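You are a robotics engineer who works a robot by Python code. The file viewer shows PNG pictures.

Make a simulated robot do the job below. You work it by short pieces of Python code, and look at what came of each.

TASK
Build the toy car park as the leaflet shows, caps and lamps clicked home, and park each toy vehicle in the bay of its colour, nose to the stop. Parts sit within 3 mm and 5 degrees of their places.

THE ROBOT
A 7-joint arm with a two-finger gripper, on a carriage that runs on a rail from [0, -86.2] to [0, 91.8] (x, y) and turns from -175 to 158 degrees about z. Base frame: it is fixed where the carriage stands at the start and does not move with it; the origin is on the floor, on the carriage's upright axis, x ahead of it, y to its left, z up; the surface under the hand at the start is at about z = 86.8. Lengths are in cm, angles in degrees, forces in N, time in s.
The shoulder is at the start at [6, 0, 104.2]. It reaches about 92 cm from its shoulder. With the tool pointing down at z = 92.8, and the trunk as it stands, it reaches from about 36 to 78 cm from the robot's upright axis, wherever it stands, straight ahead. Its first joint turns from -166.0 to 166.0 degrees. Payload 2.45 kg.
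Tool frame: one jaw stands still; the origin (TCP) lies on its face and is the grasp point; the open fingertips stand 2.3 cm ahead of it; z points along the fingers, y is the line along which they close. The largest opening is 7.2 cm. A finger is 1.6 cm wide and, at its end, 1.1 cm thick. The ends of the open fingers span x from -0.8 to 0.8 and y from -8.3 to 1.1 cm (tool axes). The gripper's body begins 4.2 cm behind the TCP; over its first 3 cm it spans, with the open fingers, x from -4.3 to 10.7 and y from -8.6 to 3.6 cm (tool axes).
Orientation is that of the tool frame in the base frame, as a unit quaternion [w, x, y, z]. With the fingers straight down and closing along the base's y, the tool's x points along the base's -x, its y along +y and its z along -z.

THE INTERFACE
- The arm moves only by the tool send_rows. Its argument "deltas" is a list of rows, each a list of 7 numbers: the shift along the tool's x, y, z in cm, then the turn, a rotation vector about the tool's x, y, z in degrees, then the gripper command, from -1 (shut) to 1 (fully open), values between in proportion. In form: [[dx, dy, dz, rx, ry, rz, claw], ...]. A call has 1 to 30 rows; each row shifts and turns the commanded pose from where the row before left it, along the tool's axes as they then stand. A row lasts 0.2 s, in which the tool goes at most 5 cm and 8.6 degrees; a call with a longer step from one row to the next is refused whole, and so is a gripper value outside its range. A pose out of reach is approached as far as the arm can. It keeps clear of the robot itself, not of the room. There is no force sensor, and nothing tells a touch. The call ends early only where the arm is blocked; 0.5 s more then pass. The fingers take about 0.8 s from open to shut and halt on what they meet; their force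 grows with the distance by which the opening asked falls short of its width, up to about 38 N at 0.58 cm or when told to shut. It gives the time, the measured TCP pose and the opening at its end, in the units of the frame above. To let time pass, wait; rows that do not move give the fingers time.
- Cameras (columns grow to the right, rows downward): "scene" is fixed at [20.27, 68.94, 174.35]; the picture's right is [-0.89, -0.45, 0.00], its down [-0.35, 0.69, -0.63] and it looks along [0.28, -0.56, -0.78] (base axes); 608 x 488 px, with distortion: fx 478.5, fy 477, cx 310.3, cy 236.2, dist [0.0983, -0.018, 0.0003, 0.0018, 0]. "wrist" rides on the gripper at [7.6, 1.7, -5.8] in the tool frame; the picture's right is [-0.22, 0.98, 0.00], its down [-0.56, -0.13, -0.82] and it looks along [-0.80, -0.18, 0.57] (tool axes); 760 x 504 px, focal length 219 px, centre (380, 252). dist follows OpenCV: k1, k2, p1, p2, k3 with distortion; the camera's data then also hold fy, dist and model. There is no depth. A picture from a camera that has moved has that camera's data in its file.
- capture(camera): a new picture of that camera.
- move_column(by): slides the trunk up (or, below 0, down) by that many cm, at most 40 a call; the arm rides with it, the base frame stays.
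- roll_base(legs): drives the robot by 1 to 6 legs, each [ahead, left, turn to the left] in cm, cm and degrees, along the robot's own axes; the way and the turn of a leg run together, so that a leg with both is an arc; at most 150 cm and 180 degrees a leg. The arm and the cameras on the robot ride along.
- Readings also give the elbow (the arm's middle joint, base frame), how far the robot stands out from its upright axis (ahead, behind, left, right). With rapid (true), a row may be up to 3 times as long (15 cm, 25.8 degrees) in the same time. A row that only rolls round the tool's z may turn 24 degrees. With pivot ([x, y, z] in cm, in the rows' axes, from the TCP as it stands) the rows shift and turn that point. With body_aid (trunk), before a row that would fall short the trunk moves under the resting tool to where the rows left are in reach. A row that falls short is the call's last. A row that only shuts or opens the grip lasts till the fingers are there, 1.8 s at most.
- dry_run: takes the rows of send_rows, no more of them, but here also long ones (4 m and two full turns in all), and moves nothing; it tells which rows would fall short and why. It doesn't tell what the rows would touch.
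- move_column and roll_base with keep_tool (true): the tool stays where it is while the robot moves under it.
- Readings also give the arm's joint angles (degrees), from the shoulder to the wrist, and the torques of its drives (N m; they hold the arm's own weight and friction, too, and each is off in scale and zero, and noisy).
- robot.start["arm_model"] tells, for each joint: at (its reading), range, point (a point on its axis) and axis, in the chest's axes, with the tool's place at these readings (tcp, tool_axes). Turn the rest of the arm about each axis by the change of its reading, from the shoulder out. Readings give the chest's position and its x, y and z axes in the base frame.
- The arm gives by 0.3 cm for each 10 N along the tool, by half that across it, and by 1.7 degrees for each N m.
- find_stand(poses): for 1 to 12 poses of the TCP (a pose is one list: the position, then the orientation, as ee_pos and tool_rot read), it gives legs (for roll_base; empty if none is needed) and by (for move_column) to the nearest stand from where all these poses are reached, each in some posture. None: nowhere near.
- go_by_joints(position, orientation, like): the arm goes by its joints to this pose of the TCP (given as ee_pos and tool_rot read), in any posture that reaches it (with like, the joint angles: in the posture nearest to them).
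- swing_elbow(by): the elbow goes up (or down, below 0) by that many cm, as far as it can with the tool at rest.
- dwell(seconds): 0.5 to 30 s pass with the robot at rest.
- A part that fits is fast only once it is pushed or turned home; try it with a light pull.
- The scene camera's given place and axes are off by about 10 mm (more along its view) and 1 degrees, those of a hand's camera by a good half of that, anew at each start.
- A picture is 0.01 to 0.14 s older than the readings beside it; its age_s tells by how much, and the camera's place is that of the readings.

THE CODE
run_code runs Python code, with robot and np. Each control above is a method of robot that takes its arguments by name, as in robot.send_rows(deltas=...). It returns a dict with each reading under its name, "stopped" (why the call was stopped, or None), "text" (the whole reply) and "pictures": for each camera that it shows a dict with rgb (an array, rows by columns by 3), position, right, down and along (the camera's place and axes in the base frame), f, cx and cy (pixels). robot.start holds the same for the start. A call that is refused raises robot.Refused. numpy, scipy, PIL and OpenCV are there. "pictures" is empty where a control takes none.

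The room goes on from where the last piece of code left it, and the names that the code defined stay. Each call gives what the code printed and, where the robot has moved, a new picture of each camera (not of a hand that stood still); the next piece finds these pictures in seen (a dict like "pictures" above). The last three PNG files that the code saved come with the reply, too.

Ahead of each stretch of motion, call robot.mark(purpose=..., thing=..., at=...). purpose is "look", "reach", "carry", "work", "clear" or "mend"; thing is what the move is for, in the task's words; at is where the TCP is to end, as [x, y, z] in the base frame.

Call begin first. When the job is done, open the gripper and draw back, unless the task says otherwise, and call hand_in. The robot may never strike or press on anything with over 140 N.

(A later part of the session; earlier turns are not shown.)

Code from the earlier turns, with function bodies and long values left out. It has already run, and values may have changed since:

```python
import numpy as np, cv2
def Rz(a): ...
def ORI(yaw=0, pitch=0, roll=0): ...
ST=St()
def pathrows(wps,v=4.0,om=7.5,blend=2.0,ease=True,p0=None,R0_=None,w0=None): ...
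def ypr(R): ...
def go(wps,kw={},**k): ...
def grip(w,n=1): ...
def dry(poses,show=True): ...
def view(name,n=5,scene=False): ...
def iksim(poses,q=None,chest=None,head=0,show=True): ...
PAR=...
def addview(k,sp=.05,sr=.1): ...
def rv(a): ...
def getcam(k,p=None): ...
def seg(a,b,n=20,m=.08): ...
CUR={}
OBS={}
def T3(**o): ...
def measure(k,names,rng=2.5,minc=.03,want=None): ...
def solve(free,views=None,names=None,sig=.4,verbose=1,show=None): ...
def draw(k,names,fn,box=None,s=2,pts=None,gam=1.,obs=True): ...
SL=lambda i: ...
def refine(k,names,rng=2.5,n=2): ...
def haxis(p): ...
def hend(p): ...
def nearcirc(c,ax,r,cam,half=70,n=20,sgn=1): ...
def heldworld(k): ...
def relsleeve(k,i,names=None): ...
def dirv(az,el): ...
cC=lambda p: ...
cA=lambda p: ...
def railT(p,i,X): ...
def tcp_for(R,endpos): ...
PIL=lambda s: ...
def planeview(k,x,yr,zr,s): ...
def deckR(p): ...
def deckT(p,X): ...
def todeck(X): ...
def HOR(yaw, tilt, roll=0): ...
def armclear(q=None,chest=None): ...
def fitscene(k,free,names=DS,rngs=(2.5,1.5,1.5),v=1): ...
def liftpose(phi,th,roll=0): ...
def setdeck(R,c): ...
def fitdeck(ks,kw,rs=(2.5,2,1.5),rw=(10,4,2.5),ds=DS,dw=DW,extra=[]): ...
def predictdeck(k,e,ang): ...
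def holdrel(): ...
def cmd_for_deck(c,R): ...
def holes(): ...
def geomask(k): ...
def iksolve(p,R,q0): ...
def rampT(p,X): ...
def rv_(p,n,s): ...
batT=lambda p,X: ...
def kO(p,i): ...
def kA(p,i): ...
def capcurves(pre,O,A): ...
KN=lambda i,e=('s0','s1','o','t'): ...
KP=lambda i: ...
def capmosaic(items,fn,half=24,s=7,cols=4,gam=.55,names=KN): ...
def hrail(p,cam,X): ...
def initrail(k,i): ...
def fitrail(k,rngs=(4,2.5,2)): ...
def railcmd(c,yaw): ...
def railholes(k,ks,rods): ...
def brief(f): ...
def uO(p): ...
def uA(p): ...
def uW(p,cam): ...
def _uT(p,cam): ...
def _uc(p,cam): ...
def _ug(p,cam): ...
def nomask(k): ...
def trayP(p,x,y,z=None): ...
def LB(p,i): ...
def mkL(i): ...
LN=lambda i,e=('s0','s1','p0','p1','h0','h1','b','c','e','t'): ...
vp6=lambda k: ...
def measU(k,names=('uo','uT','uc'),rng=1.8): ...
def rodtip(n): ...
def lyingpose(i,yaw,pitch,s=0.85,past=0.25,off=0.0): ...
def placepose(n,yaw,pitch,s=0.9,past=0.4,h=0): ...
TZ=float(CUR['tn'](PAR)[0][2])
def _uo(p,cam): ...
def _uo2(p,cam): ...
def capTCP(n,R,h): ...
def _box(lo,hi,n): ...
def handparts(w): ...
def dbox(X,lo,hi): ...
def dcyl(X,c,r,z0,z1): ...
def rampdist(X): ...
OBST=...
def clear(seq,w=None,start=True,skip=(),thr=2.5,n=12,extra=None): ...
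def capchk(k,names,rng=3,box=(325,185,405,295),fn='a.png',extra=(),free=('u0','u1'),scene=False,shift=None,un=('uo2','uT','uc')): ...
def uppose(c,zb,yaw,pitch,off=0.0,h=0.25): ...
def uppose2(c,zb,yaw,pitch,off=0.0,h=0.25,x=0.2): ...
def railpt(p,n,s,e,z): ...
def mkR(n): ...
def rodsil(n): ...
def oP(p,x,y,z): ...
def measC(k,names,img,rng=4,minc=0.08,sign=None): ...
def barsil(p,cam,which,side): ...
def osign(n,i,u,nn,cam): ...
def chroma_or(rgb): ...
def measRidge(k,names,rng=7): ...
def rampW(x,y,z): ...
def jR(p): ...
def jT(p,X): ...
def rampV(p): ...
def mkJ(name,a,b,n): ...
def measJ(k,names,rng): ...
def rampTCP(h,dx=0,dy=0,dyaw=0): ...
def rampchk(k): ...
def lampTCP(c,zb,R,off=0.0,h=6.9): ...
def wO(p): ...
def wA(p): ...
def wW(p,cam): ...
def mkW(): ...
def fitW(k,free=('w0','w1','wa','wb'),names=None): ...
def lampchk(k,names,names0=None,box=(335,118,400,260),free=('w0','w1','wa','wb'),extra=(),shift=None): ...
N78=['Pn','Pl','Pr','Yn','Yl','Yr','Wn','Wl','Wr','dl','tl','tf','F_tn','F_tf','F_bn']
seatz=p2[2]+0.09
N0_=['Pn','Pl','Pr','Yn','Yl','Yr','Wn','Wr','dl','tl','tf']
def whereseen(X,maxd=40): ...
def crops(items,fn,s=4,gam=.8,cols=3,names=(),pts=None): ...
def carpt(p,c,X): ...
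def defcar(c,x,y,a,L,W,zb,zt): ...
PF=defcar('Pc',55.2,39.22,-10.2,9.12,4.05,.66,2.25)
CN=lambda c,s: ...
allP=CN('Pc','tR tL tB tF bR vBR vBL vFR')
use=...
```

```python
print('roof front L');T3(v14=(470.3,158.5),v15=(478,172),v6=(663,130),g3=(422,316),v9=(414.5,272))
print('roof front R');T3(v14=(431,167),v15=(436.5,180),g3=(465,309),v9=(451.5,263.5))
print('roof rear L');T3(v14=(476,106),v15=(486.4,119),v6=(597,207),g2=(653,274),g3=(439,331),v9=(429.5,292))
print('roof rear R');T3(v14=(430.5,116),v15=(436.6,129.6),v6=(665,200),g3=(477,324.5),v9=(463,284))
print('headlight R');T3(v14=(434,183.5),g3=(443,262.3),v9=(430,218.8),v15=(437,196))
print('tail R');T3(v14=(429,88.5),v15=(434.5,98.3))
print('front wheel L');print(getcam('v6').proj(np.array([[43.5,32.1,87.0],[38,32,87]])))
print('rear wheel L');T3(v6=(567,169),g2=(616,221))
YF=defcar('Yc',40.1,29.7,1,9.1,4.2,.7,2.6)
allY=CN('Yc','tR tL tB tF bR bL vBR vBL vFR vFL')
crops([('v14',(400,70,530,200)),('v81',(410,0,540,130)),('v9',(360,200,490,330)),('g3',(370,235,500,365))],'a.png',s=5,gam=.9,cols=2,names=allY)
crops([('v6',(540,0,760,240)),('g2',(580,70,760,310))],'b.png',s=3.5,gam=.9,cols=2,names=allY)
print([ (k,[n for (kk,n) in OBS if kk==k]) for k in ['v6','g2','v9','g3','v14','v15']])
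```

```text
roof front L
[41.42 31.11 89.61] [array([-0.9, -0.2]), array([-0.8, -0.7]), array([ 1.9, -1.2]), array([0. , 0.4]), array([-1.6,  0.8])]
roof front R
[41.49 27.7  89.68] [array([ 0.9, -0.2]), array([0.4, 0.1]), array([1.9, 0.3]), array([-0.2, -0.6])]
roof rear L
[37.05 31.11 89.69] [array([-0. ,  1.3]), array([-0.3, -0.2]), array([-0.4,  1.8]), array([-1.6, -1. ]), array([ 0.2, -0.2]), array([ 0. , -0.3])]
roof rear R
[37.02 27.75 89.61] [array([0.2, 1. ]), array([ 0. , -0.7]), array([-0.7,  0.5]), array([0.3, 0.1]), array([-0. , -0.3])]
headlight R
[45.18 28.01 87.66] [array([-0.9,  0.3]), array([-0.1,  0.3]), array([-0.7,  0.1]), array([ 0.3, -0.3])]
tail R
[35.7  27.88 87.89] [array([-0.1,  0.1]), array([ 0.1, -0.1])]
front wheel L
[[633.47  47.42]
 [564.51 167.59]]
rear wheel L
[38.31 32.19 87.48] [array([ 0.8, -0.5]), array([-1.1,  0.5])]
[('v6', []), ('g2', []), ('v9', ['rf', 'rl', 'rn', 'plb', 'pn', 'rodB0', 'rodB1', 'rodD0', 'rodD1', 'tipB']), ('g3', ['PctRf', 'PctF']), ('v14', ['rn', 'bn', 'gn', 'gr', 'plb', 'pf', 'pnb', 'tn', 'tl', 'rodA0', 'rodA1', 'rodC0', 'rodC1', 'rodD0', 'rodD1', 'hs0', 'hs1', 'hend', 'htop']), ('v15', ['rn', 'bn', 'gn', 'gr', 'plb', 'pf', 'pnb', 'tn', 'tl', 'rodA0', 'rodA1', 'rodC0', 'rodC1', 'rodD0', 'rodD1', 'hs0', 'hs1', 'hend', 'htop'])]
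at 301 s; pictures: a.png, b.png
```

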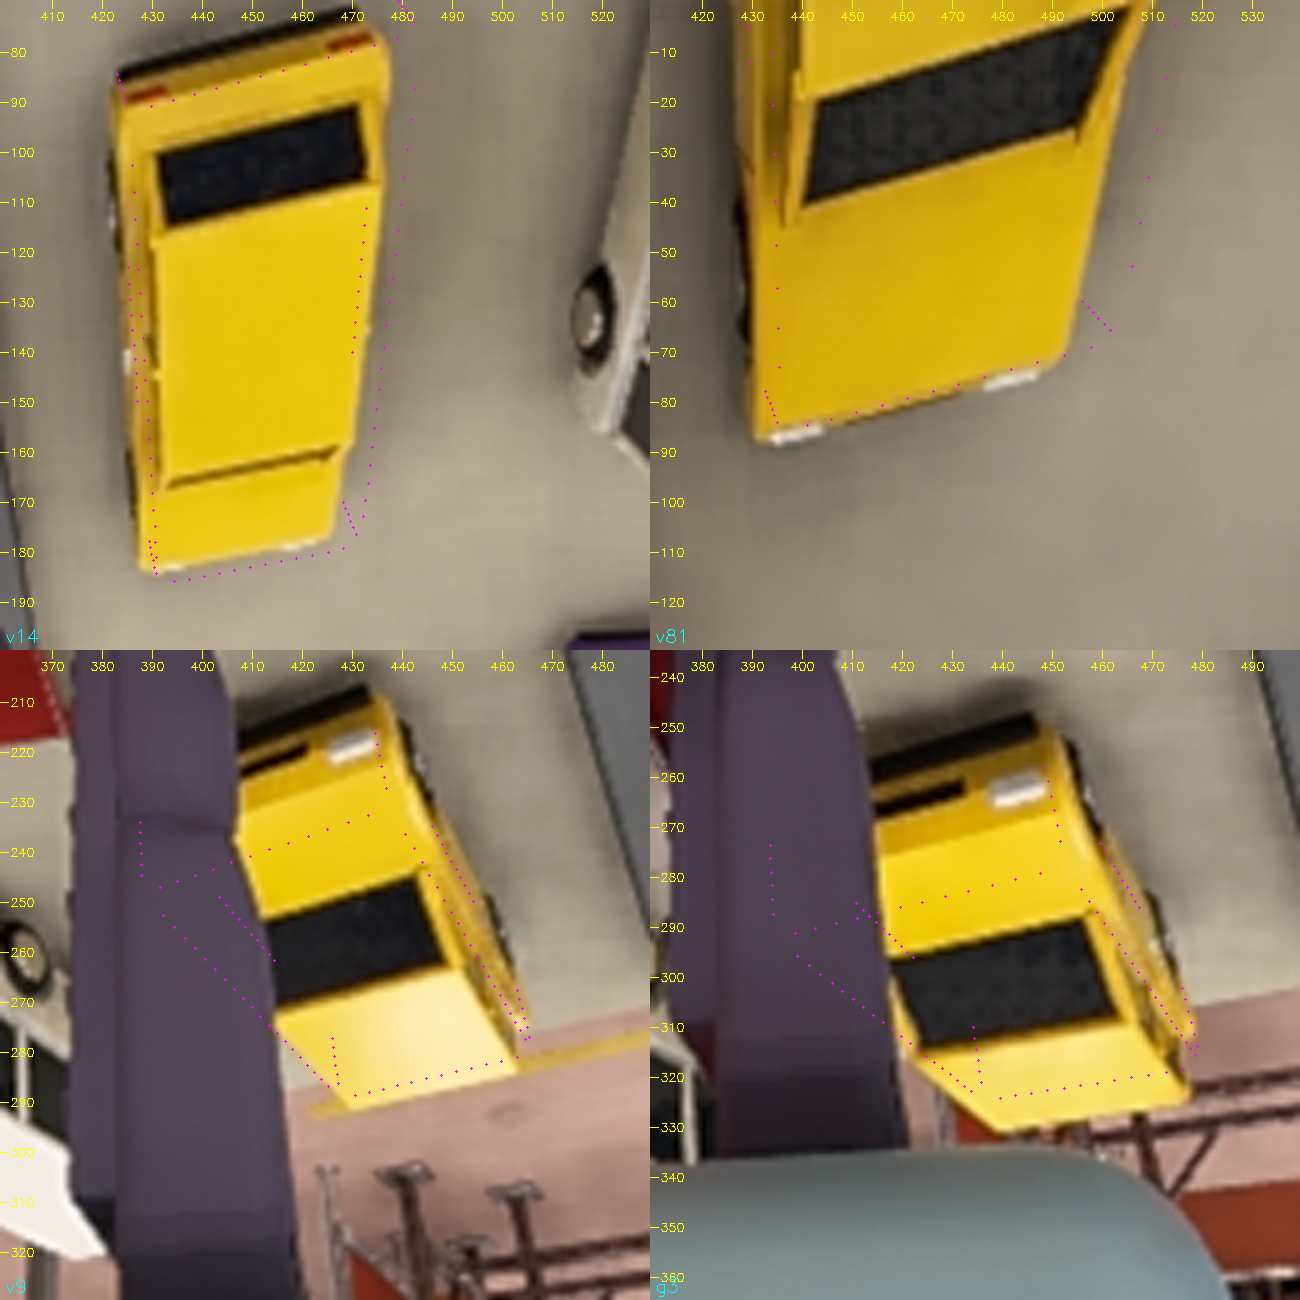

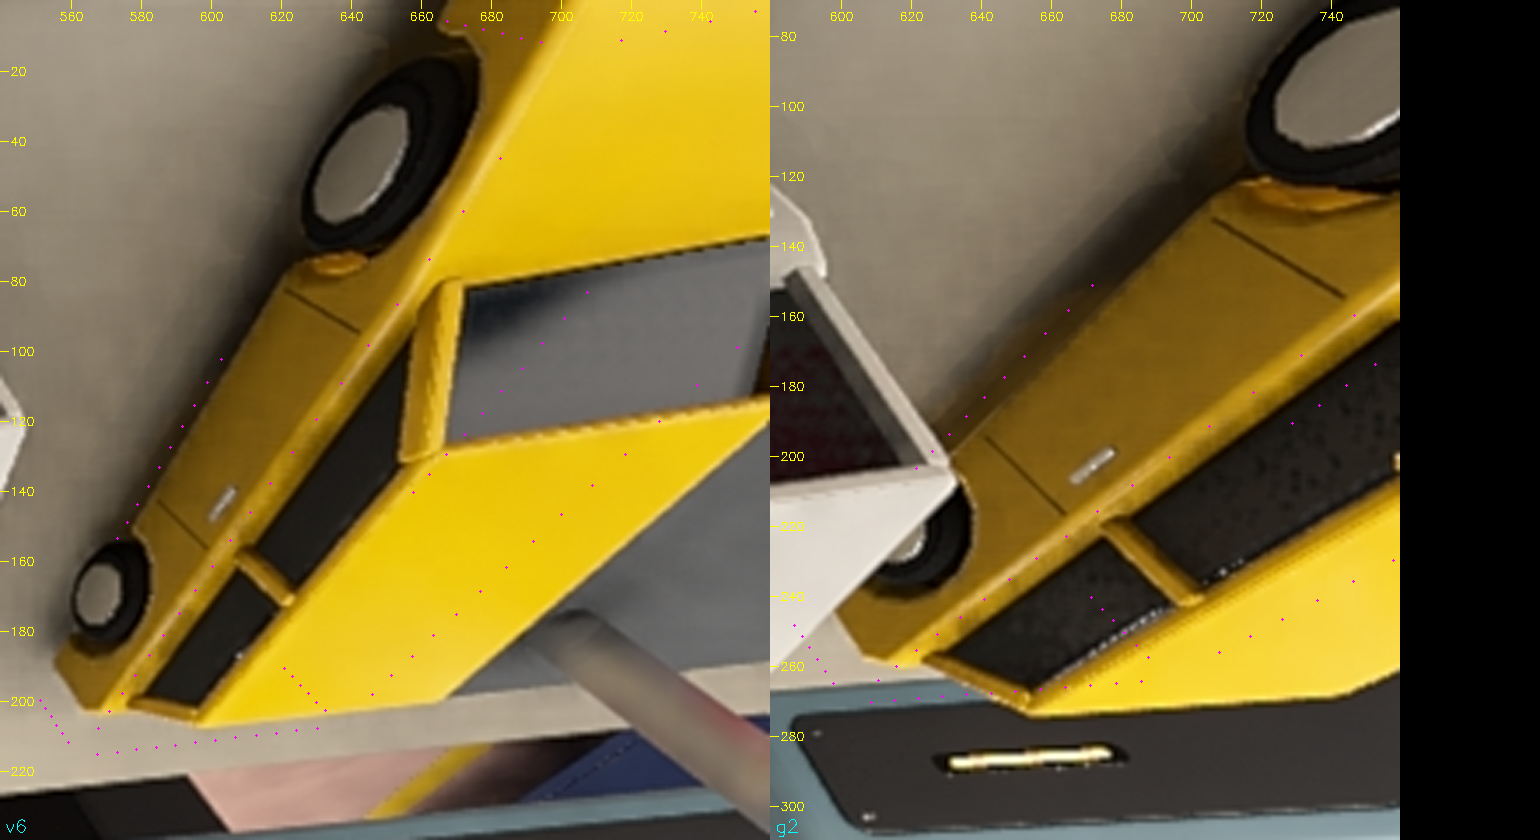

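```python
def ony(k,uv,y):
    c=getcam(k);P=c.onz(np.array([uv],float),80.)[0];d=P-c.pos;return c.pos+d*(y-c.pos[1])/d[1]
for nm,a,b in [('door fb',(621,82),(706,132)),('door ft',(642.5,94.5),(744,155)),('door rb',(584.5,142),(641.5,194)),('door rt',(599,156.5),(664,217)),('handle',(603,143.3),(671.5,202.5))]:
    print(nm,ony('v6',a,31.43),ony('g2',b,31.43))
print('wheels',ony('v6',(567,169),31.6),ony('g2',(616,221),31.6),ony('v6',(642,47),31.6))
print(getcam('v6').pos,getcam('g2').pos)
crops([('v6',(370,60,570,280)),('g2',(380,100,660,340)),('v14',(500,10,700,190)),('v15',(510,10,730,200)),('v57',(150,220,310,340)),('v9',(300,210,420,340))],'a.png',s=2.5,gam=1.2,cols=2)
```

```text
door fb [42.11 31.43 86.62] [42.11 31.43 86.86]
door ft [42.11 31.43 88.03] [42.11 31.43 88.26]
door rb [39.29 31.43 86.64] [39.33 31.43 86.86]
door rt [39.28 31.43 88.04] [39.31 31.43 88.25]
handle [39.85 31.43 87.77] [39.87 31.43 87.99]
wheels [37.67 31.6  86.77] [37.8  31.6  87.08] [43.39 31.6  86.8 ]
[47.63 41.75 98.62] [47.81 41.97 94.62]
at 301 s; pictures: a.png
```

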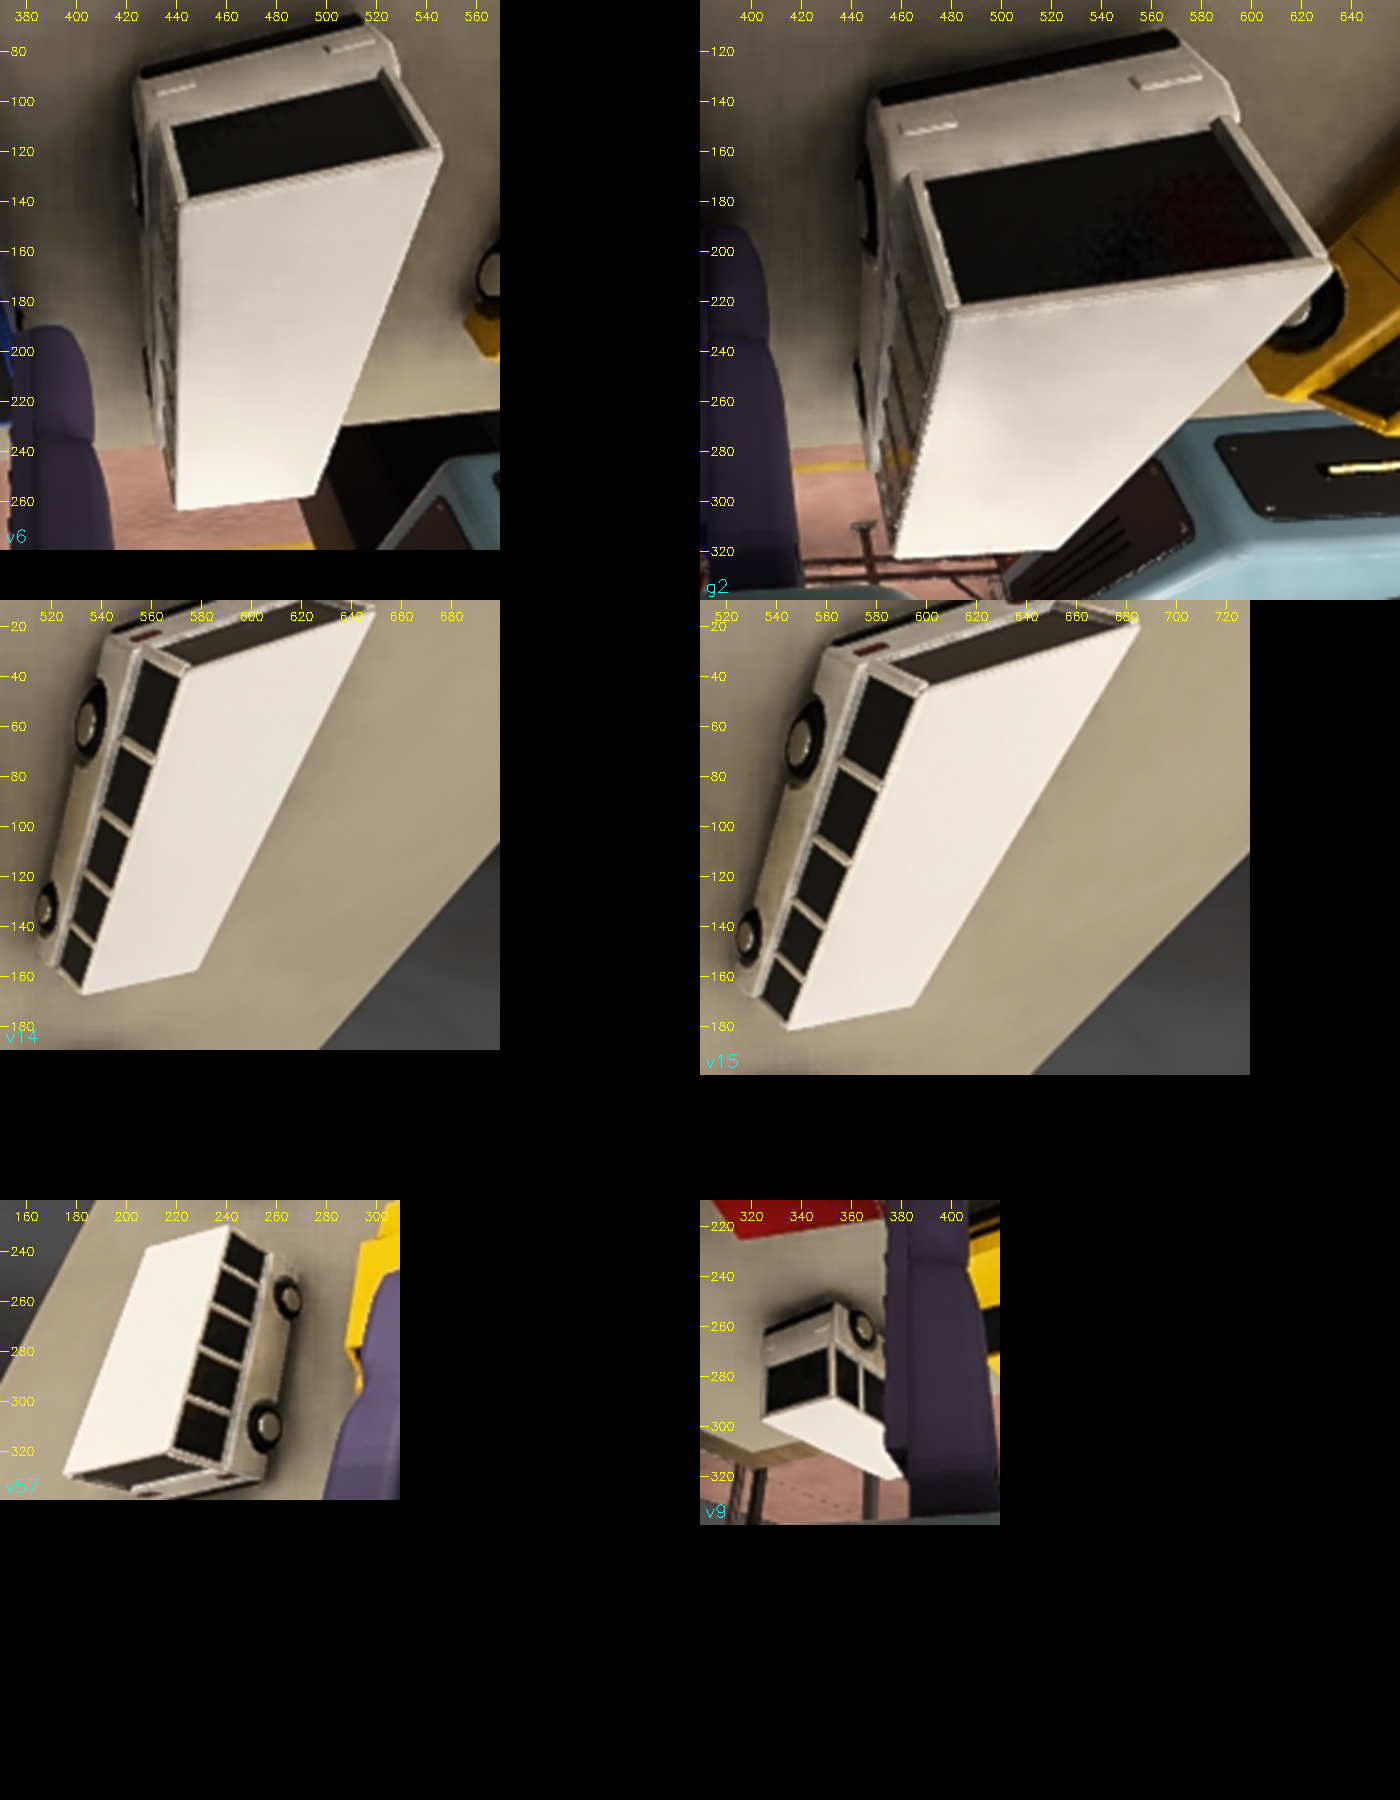

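```python
print('bus roof FL');T3(v6=(441,143),g2=(480,227),v14=(578.5,157),v15=(594.5,171.5),v57=(208,238.5),v9=(324.5,298))
print('bus roof FR');T3(v6=(546,123),g2=(632,210),v14=(533,167.3),v15=(545.5,181.5),v57=(240,230),v9=(352,290))
print('bus roof RL');T3(v6=(441,263.5),g2=(458,323),v14=(649,18),v15=(685,19),v57=(175.5,328.5))
print('bus roof RR');T3(v6=(495,257.5),g2=(523,319),v14=(575,37),v15=(600,45.5),v57=(219,319))
print('wheel FR');T3(v14=(517.5,133.5),v15=(528,144.5),v57=(266,259.5),v9=(365,261))
print('wheel RR');T3(v14=(534,57),v15=(549.5,65),v57=(256.5,309.5))
print('belt FR');T3(v14=(520.5,156.5),v15=(531.5,168.5),v57=(258,241.5))
print('belt RR');T3(v14=(553,29),v15=(573,37),v57=(244,325))
for nm in ['Pf','Pn','Pl','Pr','Yf','Yn','Yl','Yr','Wf','Wn','Wl','Wr']:
    X=CUR[nm](PAR);print(nm,X[0],X[-1])
print(N0_,N78)
```

```text
bus roof FL
[42.8  40.06 90.58] [array([2.2, 2.3]), array([-3.2,  0.2]), array([-0.7,  0.7]), array([-0.1, -0.2]), array([0.8, 0.4]), array([-1. ,  0.2])]
bus roof FR
[42.97 36.53 90.62] [array([1.1, 1.9]), array([-5.2, -1.3]), array([-0.2,  0.4]), array([-0. ,  0.1]), array([ 0.4, -0.2]), array([-0.1,  0.1])]
bus roof RL
[33.98 39.57 90.6 ] [array([0.5, 1. ]), array([-1.2, -0.9]), array([-1. , -1.1]), array([-0.9,  2.7]), array([-0.2,  0.2])]
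bus roof RR
[34.1  35.98 90.56] [array([0.8, 0.8]), array([-1.6, -1.4]), array([-1.8,  2.1]), array([-1.8,  0.7]), array([-2.1,  1. ])]
wheel FR
[41.65 36.14 86.91] [array([-0.2, -0.1]), array([ 0.1, -0.4]), array([ 0.1, -0.3]), array([-0.2,  0.2])]
wheel RR
[35.7  35.52 87.37] [array([-0.6,  1.5]), array([-0.3,  0.9]), array([-0.3,  1.4])]
belt FR
[43.17 36.35 88.37] [array([ 0.3, -0.5]), array([ 0.1, -0.4]), array([ 0.1, -0.8])]
belt RR
[34.32 36.12 87.74] [array([-0.4,  2.6]), array([-0.9, -0. ]), array([-0.6,  1.5])]
Pf [51.84 -3.01 93.61] [51.83  2.55 93.61]
Pn [40.62 -3.02 93.61] [40.61  2.54 93.61]
Pl [41.51  3.07 93.61] [50.93  3.08 93.61]
Pr [41.52 -3.55 93.61] [50.94 -3.54 93.61]
Yf [51.83  5.49 93.61] [51.82 11.05 93.61]
Yn [40.61  5.48 93.61] [40.6  11.04 93.61]
Yl [41.5  11.57 93.61] [50.92 11.58 93.61]
Yr [41.5   4.95 93.61] [50.93  4.96 93.61]
Wf [51.81 13.99 93.61] [51.81 19.55 93.61]
Wn [40.59 13.98 93.61] [40.59 19.54 93.61]
Wl [41.48 20.07 93.61] [50.91 20.08 93.61]
Wr [41.49 13.45 93.61] [50.92 13.46 93.61]
['Pn', 'Pl', 'Pr', 'Yn', 'Yl', 'Yr', 'Wn', 'Wr', 'dl', 'tl', 'tf'] ['Pn', 'Pl', 'Pr', 'Yn', 'Yl', 'Yr', 'Wn', 'Wl', 'Wr', 'dl', 'tl', 'tf', 'F_tn', 'F_tf', 'F_bn']
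at 301 s; pictures: none, as the robot has not moved
```

```python
OBST['L2']=lambda X:dcyl(X,(45.41,22.76),.8,93.6,100.4)
def carobst(x,y,a,z0,H,L=9.6,W=4.4):
    return lambda X:dbox((X-[x,y,z0])@Rz(a),(-L/2,-W/2,0),(L/2,W/2,H))
OBST['yel']=carobst(40.48,29.42,0,TZ,3.65);OBST['bus']=carobst(38.5,38.04,3.35,TZ,4.6)
OBST.pop('tray',None)
def carheld(hz,H,w=4.04,dx=0):
    g=np.array([[x,y,z] for x in np.linspace(-4.8,4.8,13) for y in np.linspace(-2.2,2.2,5) for z in (0,H/2,H)])
    return np.c_[-g[:,0]+dx,g[:,1]-w/2,hz-g[:,2]]
bo=np.array([.2,-.05,.1])
aP=PAR['Pca'];RP=ORI(aP);nP=Rz(aP)@[0,1,0]
gP=np.array([PAR['Pcx'],PAR['Pcy'],89.45])+2.02*nP
print(gP)
p0=np.array([45.72,23.68,100.92])
seq=[(p0+[0,0,2.6],ORI(0)),((48,28,104),ORI(-3)),((54,38.5,98.5),ORI(-9)),(gP+.45*nP+bo+[0,0,4.8],RP),(gP+.45*nP+bo,RP)]
clear([(p0,ORI(0))]+seq[:1],w=2.5,start=False)
clear(seq,w=5.3,start=False)
seq2=[(gP+[0,0,.5],RP),(gP+[-.1,-.5,4],RP),((54.8,34,100.6),ORI(-6)),((53.8,24,102),ORI(-3)),((48.5,9,101.2),ORI(0)),((46.2,1.8,99.2),ORI(0)),((46.2,1.8,97.0),ORI(0))]
clear(seq2,w=4.04,start=False,extra=carheld(3.4,3.3))
iksim(seq+seq2)
dry(seq+seq2)
```

```text
[55.59 41.16 89.45]
fing-L2 0.24@0.0
fing-L2 0.86@0.0; fing-table 1.20@4.0
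held-deck 0.00@6.0; held-table 0.50@0.0; body-L1 0.81@6.0; fing-deck 1.09@6.0; held-railF 1.55@5.5; fing-table 1.60@0.0; held-capB 1.69@2.6; fing-L1 2.05@5.0; held-L2 2.06@3.2
[ 45.72  23.68 103.52] [ 0. -0.  0.] q [-70.  33. -59. 111.  16.  66. -23.] elb [ 17.  24. 137.] err 0.0 
[ 48.  28. 104.] [-3. -0.  0.] q [-70.  38. -58. 102.  16.  72. -18.] elb [ 18.  26. 135.] err 0.0 
[54.  38.5 98.5] [-9. -0.  0.] q [-65.  54. -53.  79.  21.  81.  -7.] elb [ 23.  32. 126.] err 0.0 
[55.87 41.55 94.35] [-10.  -0.   0.] q [-62.  61. -52.  72.  24.  81.  -4.] elb [ 26.  34. 122.] err 0.0 
[55.87 41.55 89.55] [-10.  -0.   0.] q [-62.  65. -50.  73.  29.  76.  -3.] elb [ 26.  35. 119.] err 0.0 
[55.59 41.16 89.95] [-10.  -0.   0.] q [-62.  64. -50.  74.  29.  76.  -4.] elb [ 26.  35. 120.] err 0.0 
[55.49 40.66 93.45] [-10.  -0.   0.] q [-63.  61. -51.  75.  25.  79.  -4.] elb [ 25.  34. 122.] err 0.0 
[ 54.8  34.  100.6] [-6. -0.  0.] q [-62.  50. -53.  83.  19.  80. -14.] elb [ 24.  30. 128.] err 0.0 
[ 53.8  24.  102. ] [-3. -0.  0.] q [-58.  42. -54.  96.  18.  73. -25.] elb [ 24.  26. 133.] err 0.0 
[ 48.5   9.  101.2] [ 0. -0.  0.] q [-51.  32. -56. 116.  19.  59. -41.] elb [ 23.  19. 138.] err 0.0 
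[46.2  1.8 99.2] [ 0. -0.  0.] q [-41.  30. -55. 123.  22.  52. -51.] elb [ 25.  15. 138.] err 0.0 
[46.2  1.8 97. ] [ 0. -0.  0.] q [-39.  32. -53. 124.  27.  49. -53.] elb [ 26.  15. 137.] err 0.0 
every row is in reach
at 301 s; pictures: scene, wrist
```

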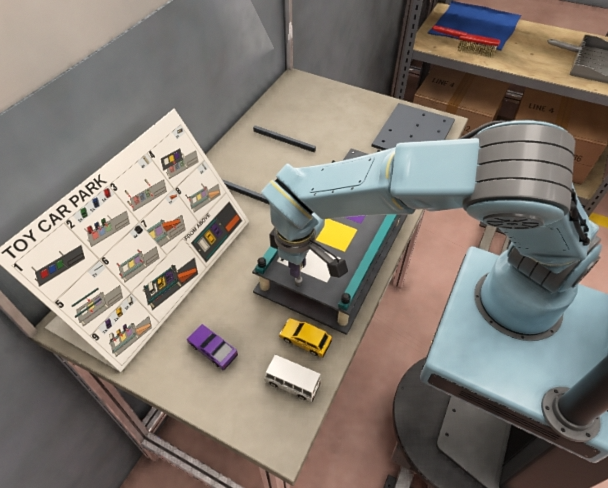

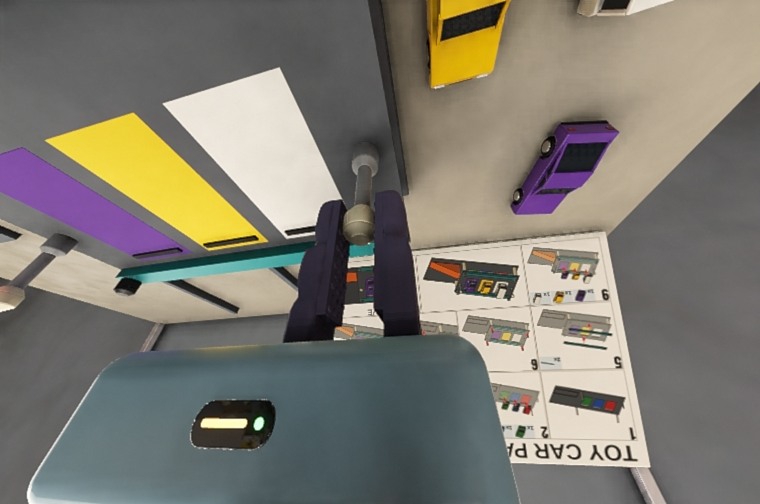

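```python
def chk(wps,w=None,extra=None,thr=2.0,skip=(),off=(-.2,.07,-.14),**k):
    rows,out=pathrows(wps,**k);print(len(rows),'rows',end=' | ')
    clear([(o[0]+off,o[1]) for o in out],w=w,start=False,extra=extra,thr=thr,n=4,skip=skip)
robot.mark(purpose='clear',thing='lamp',at=[45.5,23.7,104.3])
go([((45.72,23.38,seatz),None,None,.6)],blend=1)
r=grip(2.5)
go([((45.72,23.68,100.92),None,None,.7),((45.72,23.68,103.2),None,None,2.)],blend=1)
hovP=gP+.45*nP+bo+[0,0,4.8]
wps=[((45.9,24.0,104.6),ORI(0),2.5,2.5),((48.5,29,104.8),ORI(-3),3.5),((54,38.5,99),ORI(-9),5.3),(hovP,RP,5.3,3)]
chk(wps,w=5.3)
robot.mark(purpose='reach',thing='purple car',at=list(map(float,gP)))
r=go(wps);print(r['stopped'],r['ee_pos'],r['gripper_width'])
view('v82',scene=True);addview('v82',.2,.2)
draw('v82',allP+['tl','tf'],'a.png',box=(100,0,700,400),s=2.2,gam=.8);None
```

```text
t 302.5 ee [ 45.49  23.36 100.56] err [-0.23 -0.02 -0.06] rerr [ 0.   -0.11  0.11] w 1.42 stop None
   q [-69.0, 35.3, -56.9, 113.4, 21.4, 60.8, -24.3] tq [0.2, -14.93, -4.12, -4.36, -0.22, 0.33, -0.07] chest [-0.07, 2.64, 104.21]
t 303.1 ee [ 45.48  23.54 100.5 ] err [-0.24  0.16 -0.12] rerr [ 0.   -0.11  0.11] w 2.52 stop None
   q [-69.0, 35.3, -56.9, 113.6, 21.6, 60.7, -24.3] tq [1.13, -16.71, -5.5, -4.74, -0.35, -0.13, -0.1] chest [-0.08, 2.65, 104.21]
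t 304.2 ee [ 45.41  23.74 103.09] err [-0.31  0.06 -0.11] rerr [ 0.   -0.11  0.11] w 2.52 stop None
   q [-71.2, 33.6, -59.7, 111.5, 17.7, 65.1, -23.3] tq [-0.37, -15.65, -4.75, -6.16, -0.01, -0.05, -0.01] chest [-0.09, 2.64, 104.19]
10 rows | fing-L2 0.97@0.0
t 306.6 ee [55.52 41.56 94.12] err [-0.35  0.01 -0.23] rerr [0.02 0.23 0.19] w 5.25 stop None
   q [-62.4, 60.7, -51.0, 72.2, 23.9, 80.8, -3.2] tq [-0.54, -26.7, -6.98, -5.19, -0.01, -0.13, -0.09] chest [-0.08, 2.63, 104.17]
None [55.52, 41.56, 94.12] 5.25
at 307 s; pictures: scene, wrist, a.png
```

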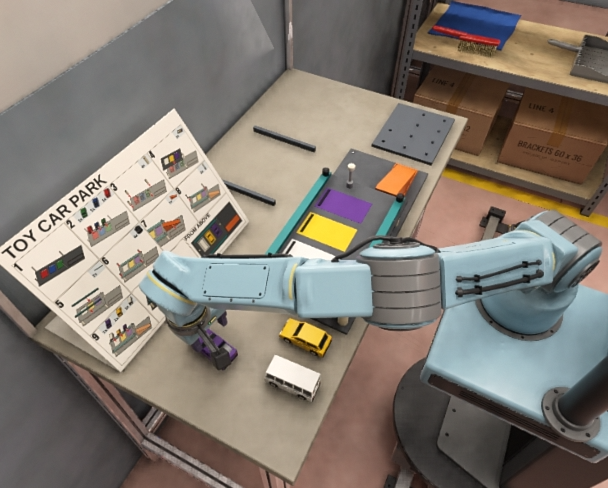

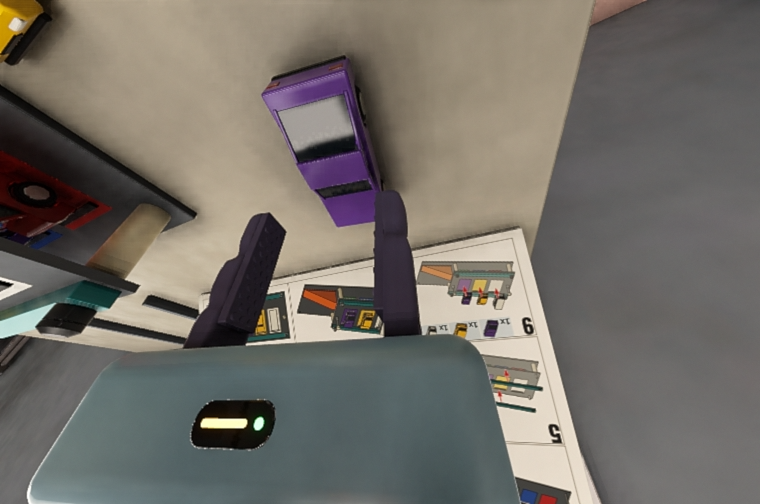

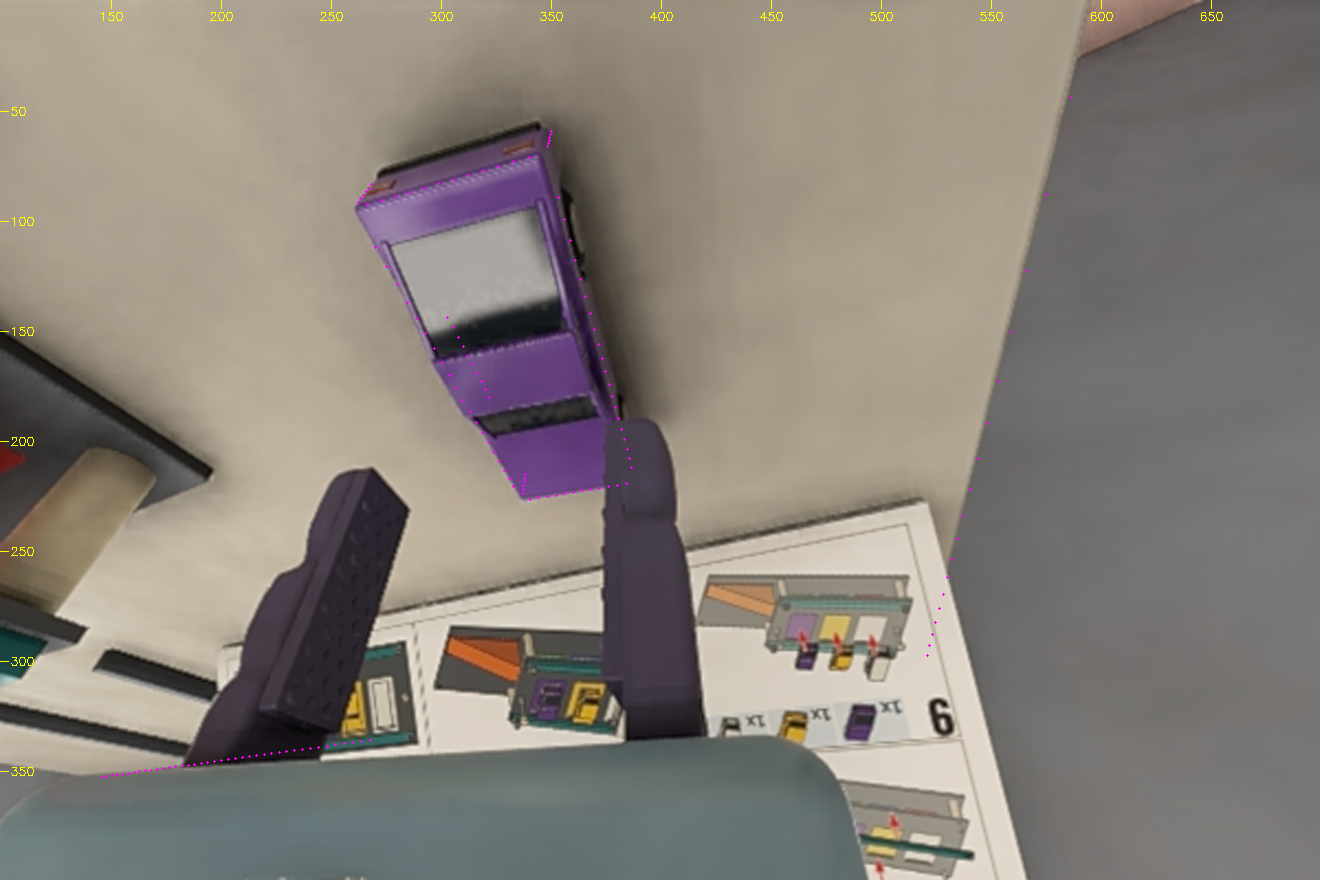

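```python
geomask('v82')
nm=CN('Pc','tB tF tRf tRb vBR vBL')+['tl','pl','pf','plb']
tp,tR=refine('v82',nm,rng=3,n=3)
draw('v82',nm,'a.png',box=(0,20,620,300),s=2.6,gam=.8)
print('target',gP+.45*nP, ypr(tR))
```

```text
v82_0=-0.04(0.02) v82_1=-0.03(0.01) v82_2=0.06(0.02) v82_3=0.24(0.04) v82_4=-0.00(0.09) v82_5=0.21(0.03)
v82 TCP [55.58 41.42 94.11] -cmd [-0.29 -0.13 -0.24] rot [0.29 0.12 0.27]
target [55.67 41.6  89.45] [-10.01  -0.17   0.26]
at 307 s; pictures: a.png
```

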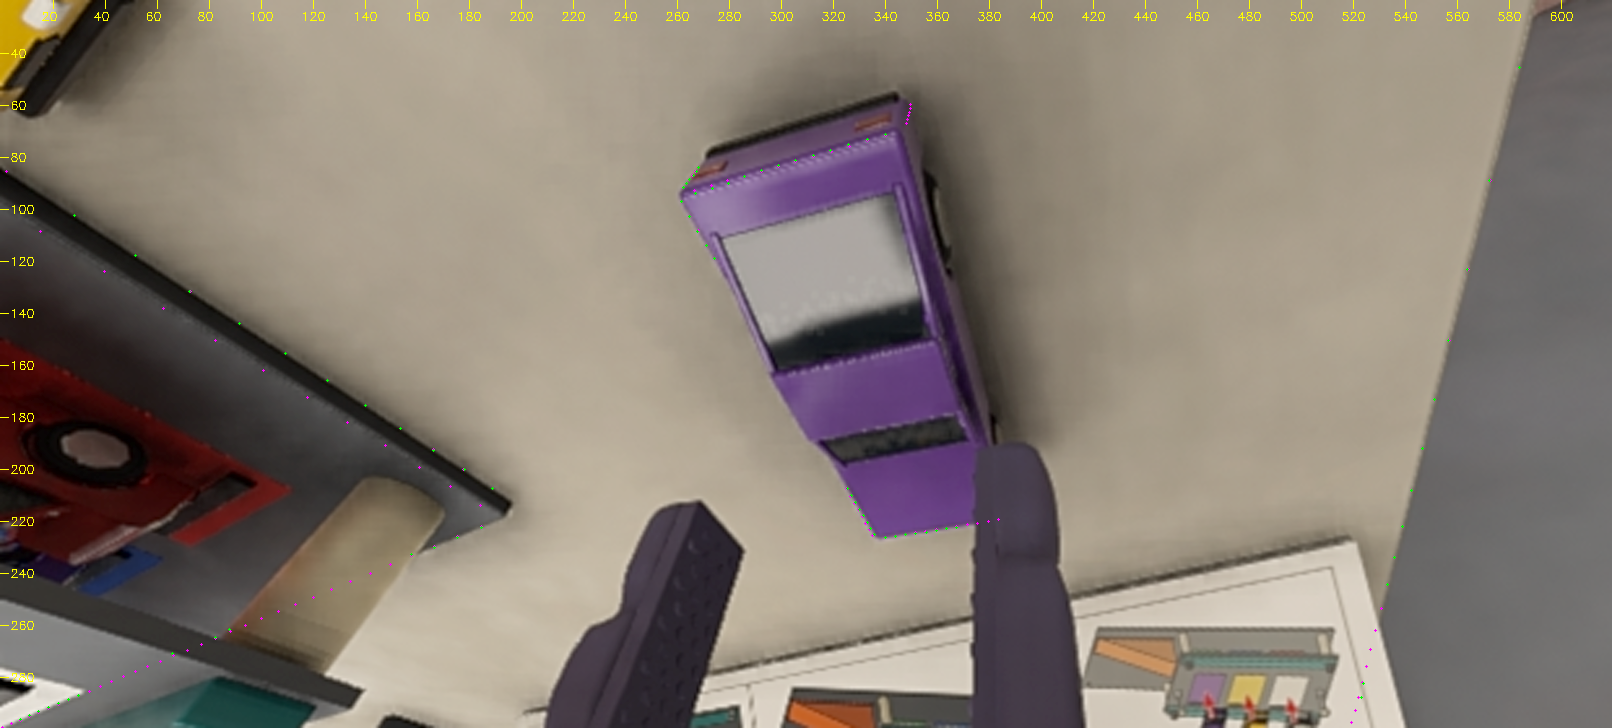

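```python
b1=np.array([.29,.11,.22]);RPc=rv([-.2,-.1,-.2])@RP
r=go([(gP+.42*nP+b1+[0,0,2.4],RPc,None,2.2),(gP+.38*nP+b1+[0,0,.15],RPc,None,1.8),(gP+.06*nP+b1,RPc,None,.6)],blend=1)
r=grip(3.5)
view('g17',scene=True);addview('g17',.2,.2)
draw('g17',allP+['tl','tf','plb'],'a.png',box=(100,0,700,400),s=2.2,gam=.8);None
```

```text
t 307.6 ee [55.53 41.47 89.52] err [-0.36  0.14 -0.15] rerr [0.22 0.33 0.16] w 5.25 stop None
   q [-62.5, 64.5, -50.4, 74.1, 29.4, 75.9, -4.0] tq [-0.61, -27.09, -7.1, -4.81, -0.08, -0.14, -0.04] chest [-0.13, 2.66, 104.34]
t 308.8 ee [55.54 41.46 89.51] err [-0.35  0.13 -0.16] rerr [-0.14  0.13  0.16] w 3.98 stop None
   q [-62.7, 64.7, -50.6, 74.0, 29.1, 75.9, -3.7] tq [-0.4, -26.4, -7.16, -5.35, -0.14, 0.04, 0.02] chest [-0.12, 2.66, 104.34]
at 309 s; pictures: scene, wrist, a.png
```

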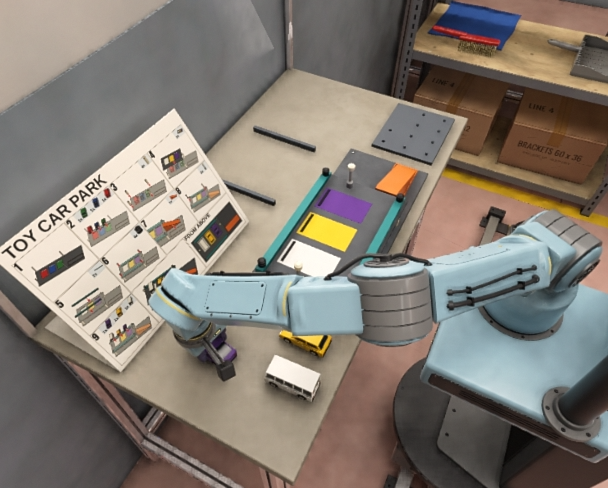

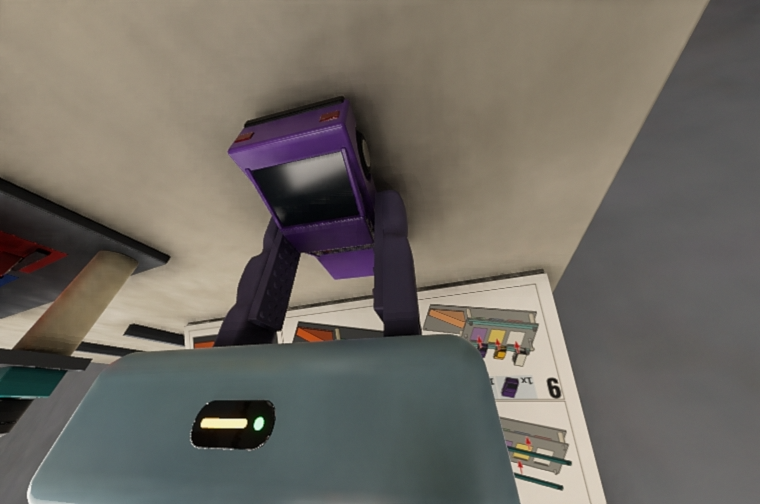

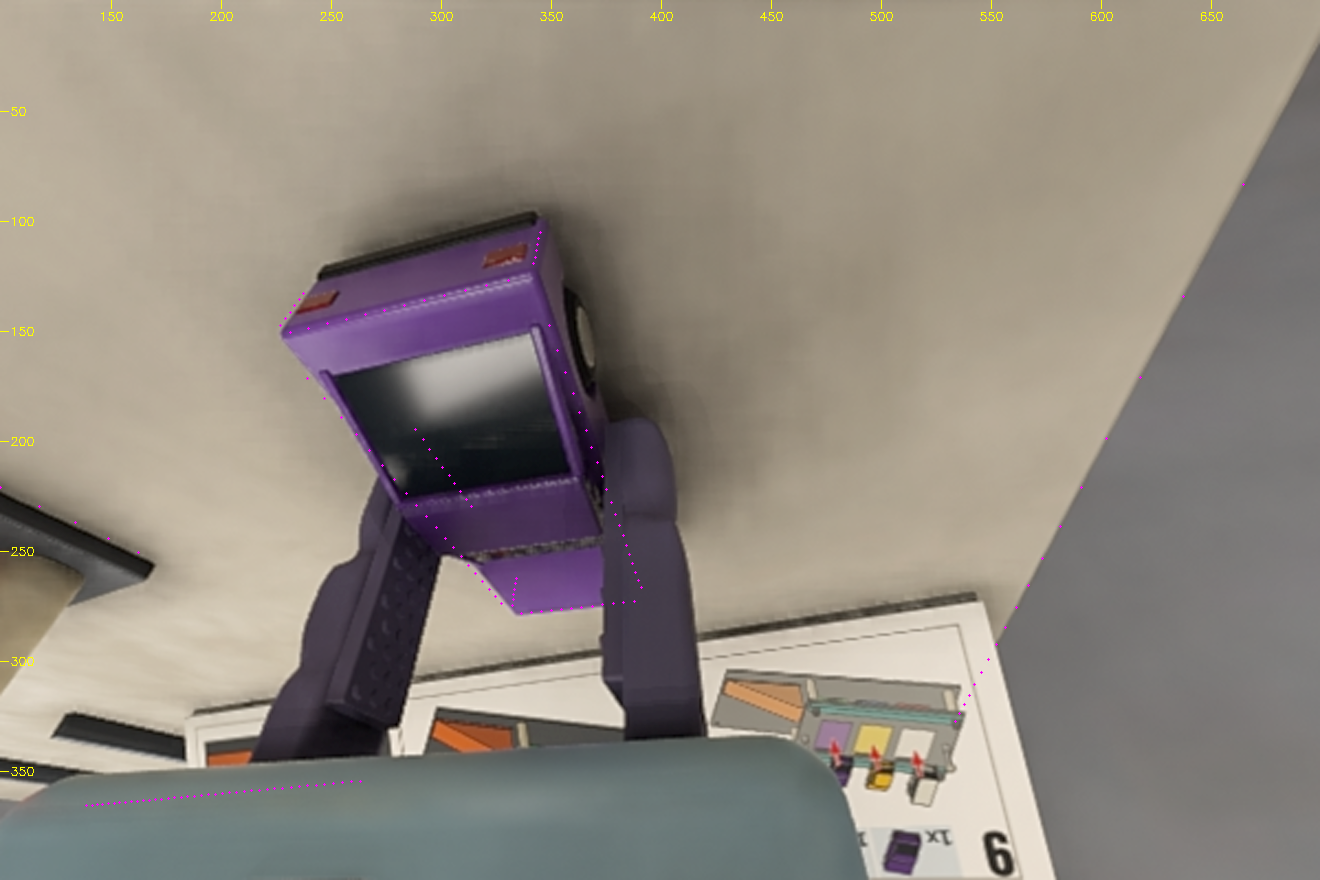

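```python
geomask('g17')
tp,tR=refine('g17',['tl','plb','pf'],rng=3,n=2)
nm=CN('Pc','tB tF tRf tRb vBR')
P0={k:PAR[k] for k in PF}
for it in range(3):
    measure('g17',nm,3.5 if it==0 else 2);solve(['Pcx','Pcy','Pca'],views=['g17'],names=nm,verbose=2*(it==2))
draw('g17',nm+CN('Pc','tL vBL'),'a.png',box=(200,70,440,300),s=4,gam=.7)
def rel(c,tp,tR): 
    return tR.T@(np.array([PAR[c+'x'],PAR[c+'y'],PAR.get(c+'z',TZ)])-tp), tR.T@Rz(PAR[c+'a'])
hP,hRP=rel('Pc',tp,tR);print(hP,ypr(hRP.T))
def place(h,hR,c,yaw=0):
    R=Rz(yaw)@hR.T; return np.array(c)-R@h,R
print([ (np.mean([CUR[b+s](PAR).mean(0) for s in 'fnlr'],0)) for b in 'PYW'])
tP,tRP=place(hP,hRP,(46.17,-.235,93.61),0.05);print(tP,ypr(tRP))
```

```text
g17_0=0.06(0.04) g17_1=0.03(0.06) g17_2=-0.05(0.03) g17_3=0.08(0.12) g17_4=-0.02(0.11) g17_5=0.10(0.09)
g17 TCP [55.53 41.34 89.45] -cmd [-0.36  0.01 -0.22] rot [-0.16  0.03  0.37]
Pcx=55.29(0.00) Pcy=39.42(0.01) Pca=-10.04(0.09)
  g17 PctB:0.2/9 PctF:-0.2/7 PctRf:-0.1/8 PctRb:-0.1/4 PcvBR:0.1/6
[-0.09 -1.92  3.42] [-0.07  0.14 -0.34]
[array([46.22, -0.23, 93.61]), array([46.21,  8.27, 93.61]), array([46.2 , 16.77, 93.61])]
[46.08  1.7  97.01] [-0.02  0.14 -0.34]
at 309 s; pictures: a.png
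```

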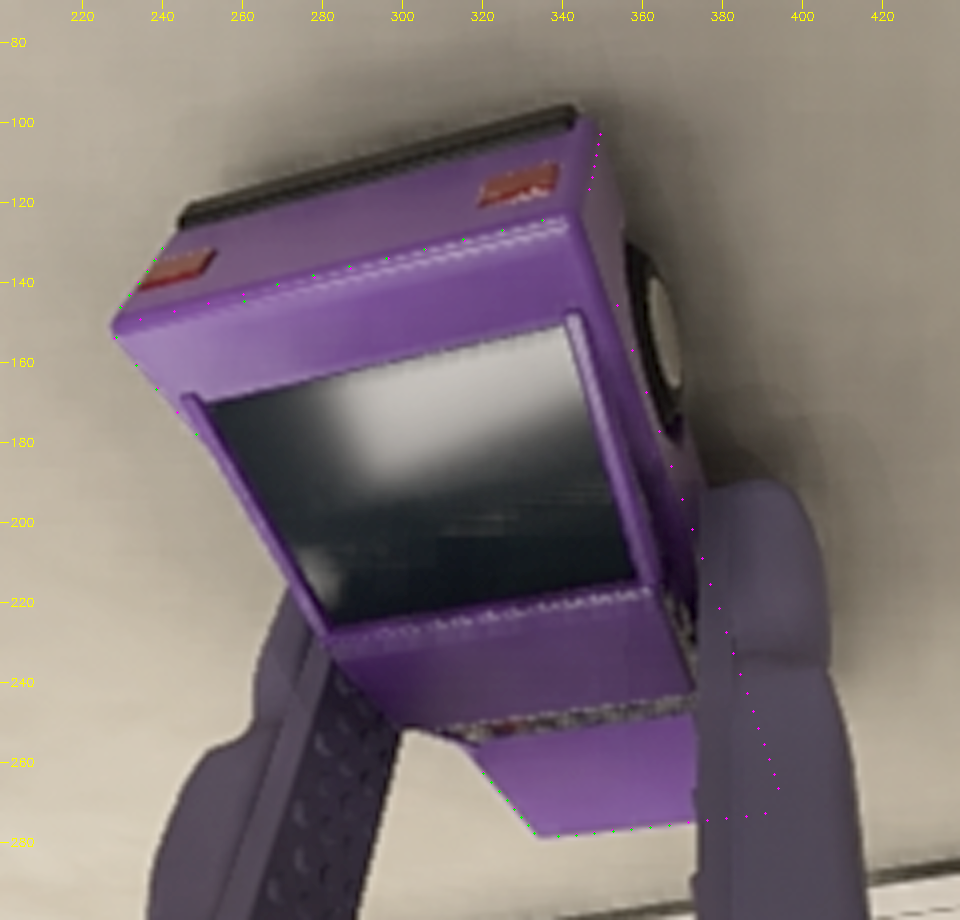

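```python
PAR['PcW']=4.02;PAR['Pcx']-=.045*nP[0];PAR['Pcy']-=.045*nP[1]
hP,hRP=rel('Pc',tp,tR);tP,tRP=place(hP,hRP,(46.17,-.235,93.61),0.05);print(hP,tP)
wps=[(ST.p+[0,0,1.2],None,None,1.6),(ST.p+[-.1,-.6,4.8],None,None,3),((55.0,34.5,100.8),ORI(-6)),((54.2,24,102.4),ORI(-3)),((48.7,9,101.6),ORI(0)),(tP+bo+[0,.6,3.2],ORI(0),None,3),(tP+bo+[0,0,1.8],ORI(0),None,2)]
chk(wps,w=4.0,extra=carheld(3.42,3.3,4.0))
robot.mark(purpose='carry',thing='purple car',at=list(map(float,tP)))
r=go(wps)
view('v83',scene=True);addview('v83',.2,.2)
draw('v83',N78+['Pf','Yf','Wf','dr'],'a.png',box=(0,0,760,400),s=2,gam=.8);None
```

```text
[-0.09 -1.96  3.42] [46.08  1.75 97.01]
17 rows | held-table 0.44@0.0; fing-table 1.57@0.0; held-deck 1.74@16.0; held-railF 1.76@16.0; held-capB 1.84@6.3
t 312.7 ee [45.94  1.73 98.67] err [-0.34  0.03 -0.24] rerr [0.23 0.11 0.  ] w 3.98 stop None
   q [-40.8, 30.7, -54.7, 123.5, 23.5, 51.3, -51.6] tq [-0.4, -15.3, -4.86, -5.28, 0.01, -0.27, 0.03] chest [-0.11, 2.65, 104.33]
at 313 s; pictures: scene, wrist, a.png
```

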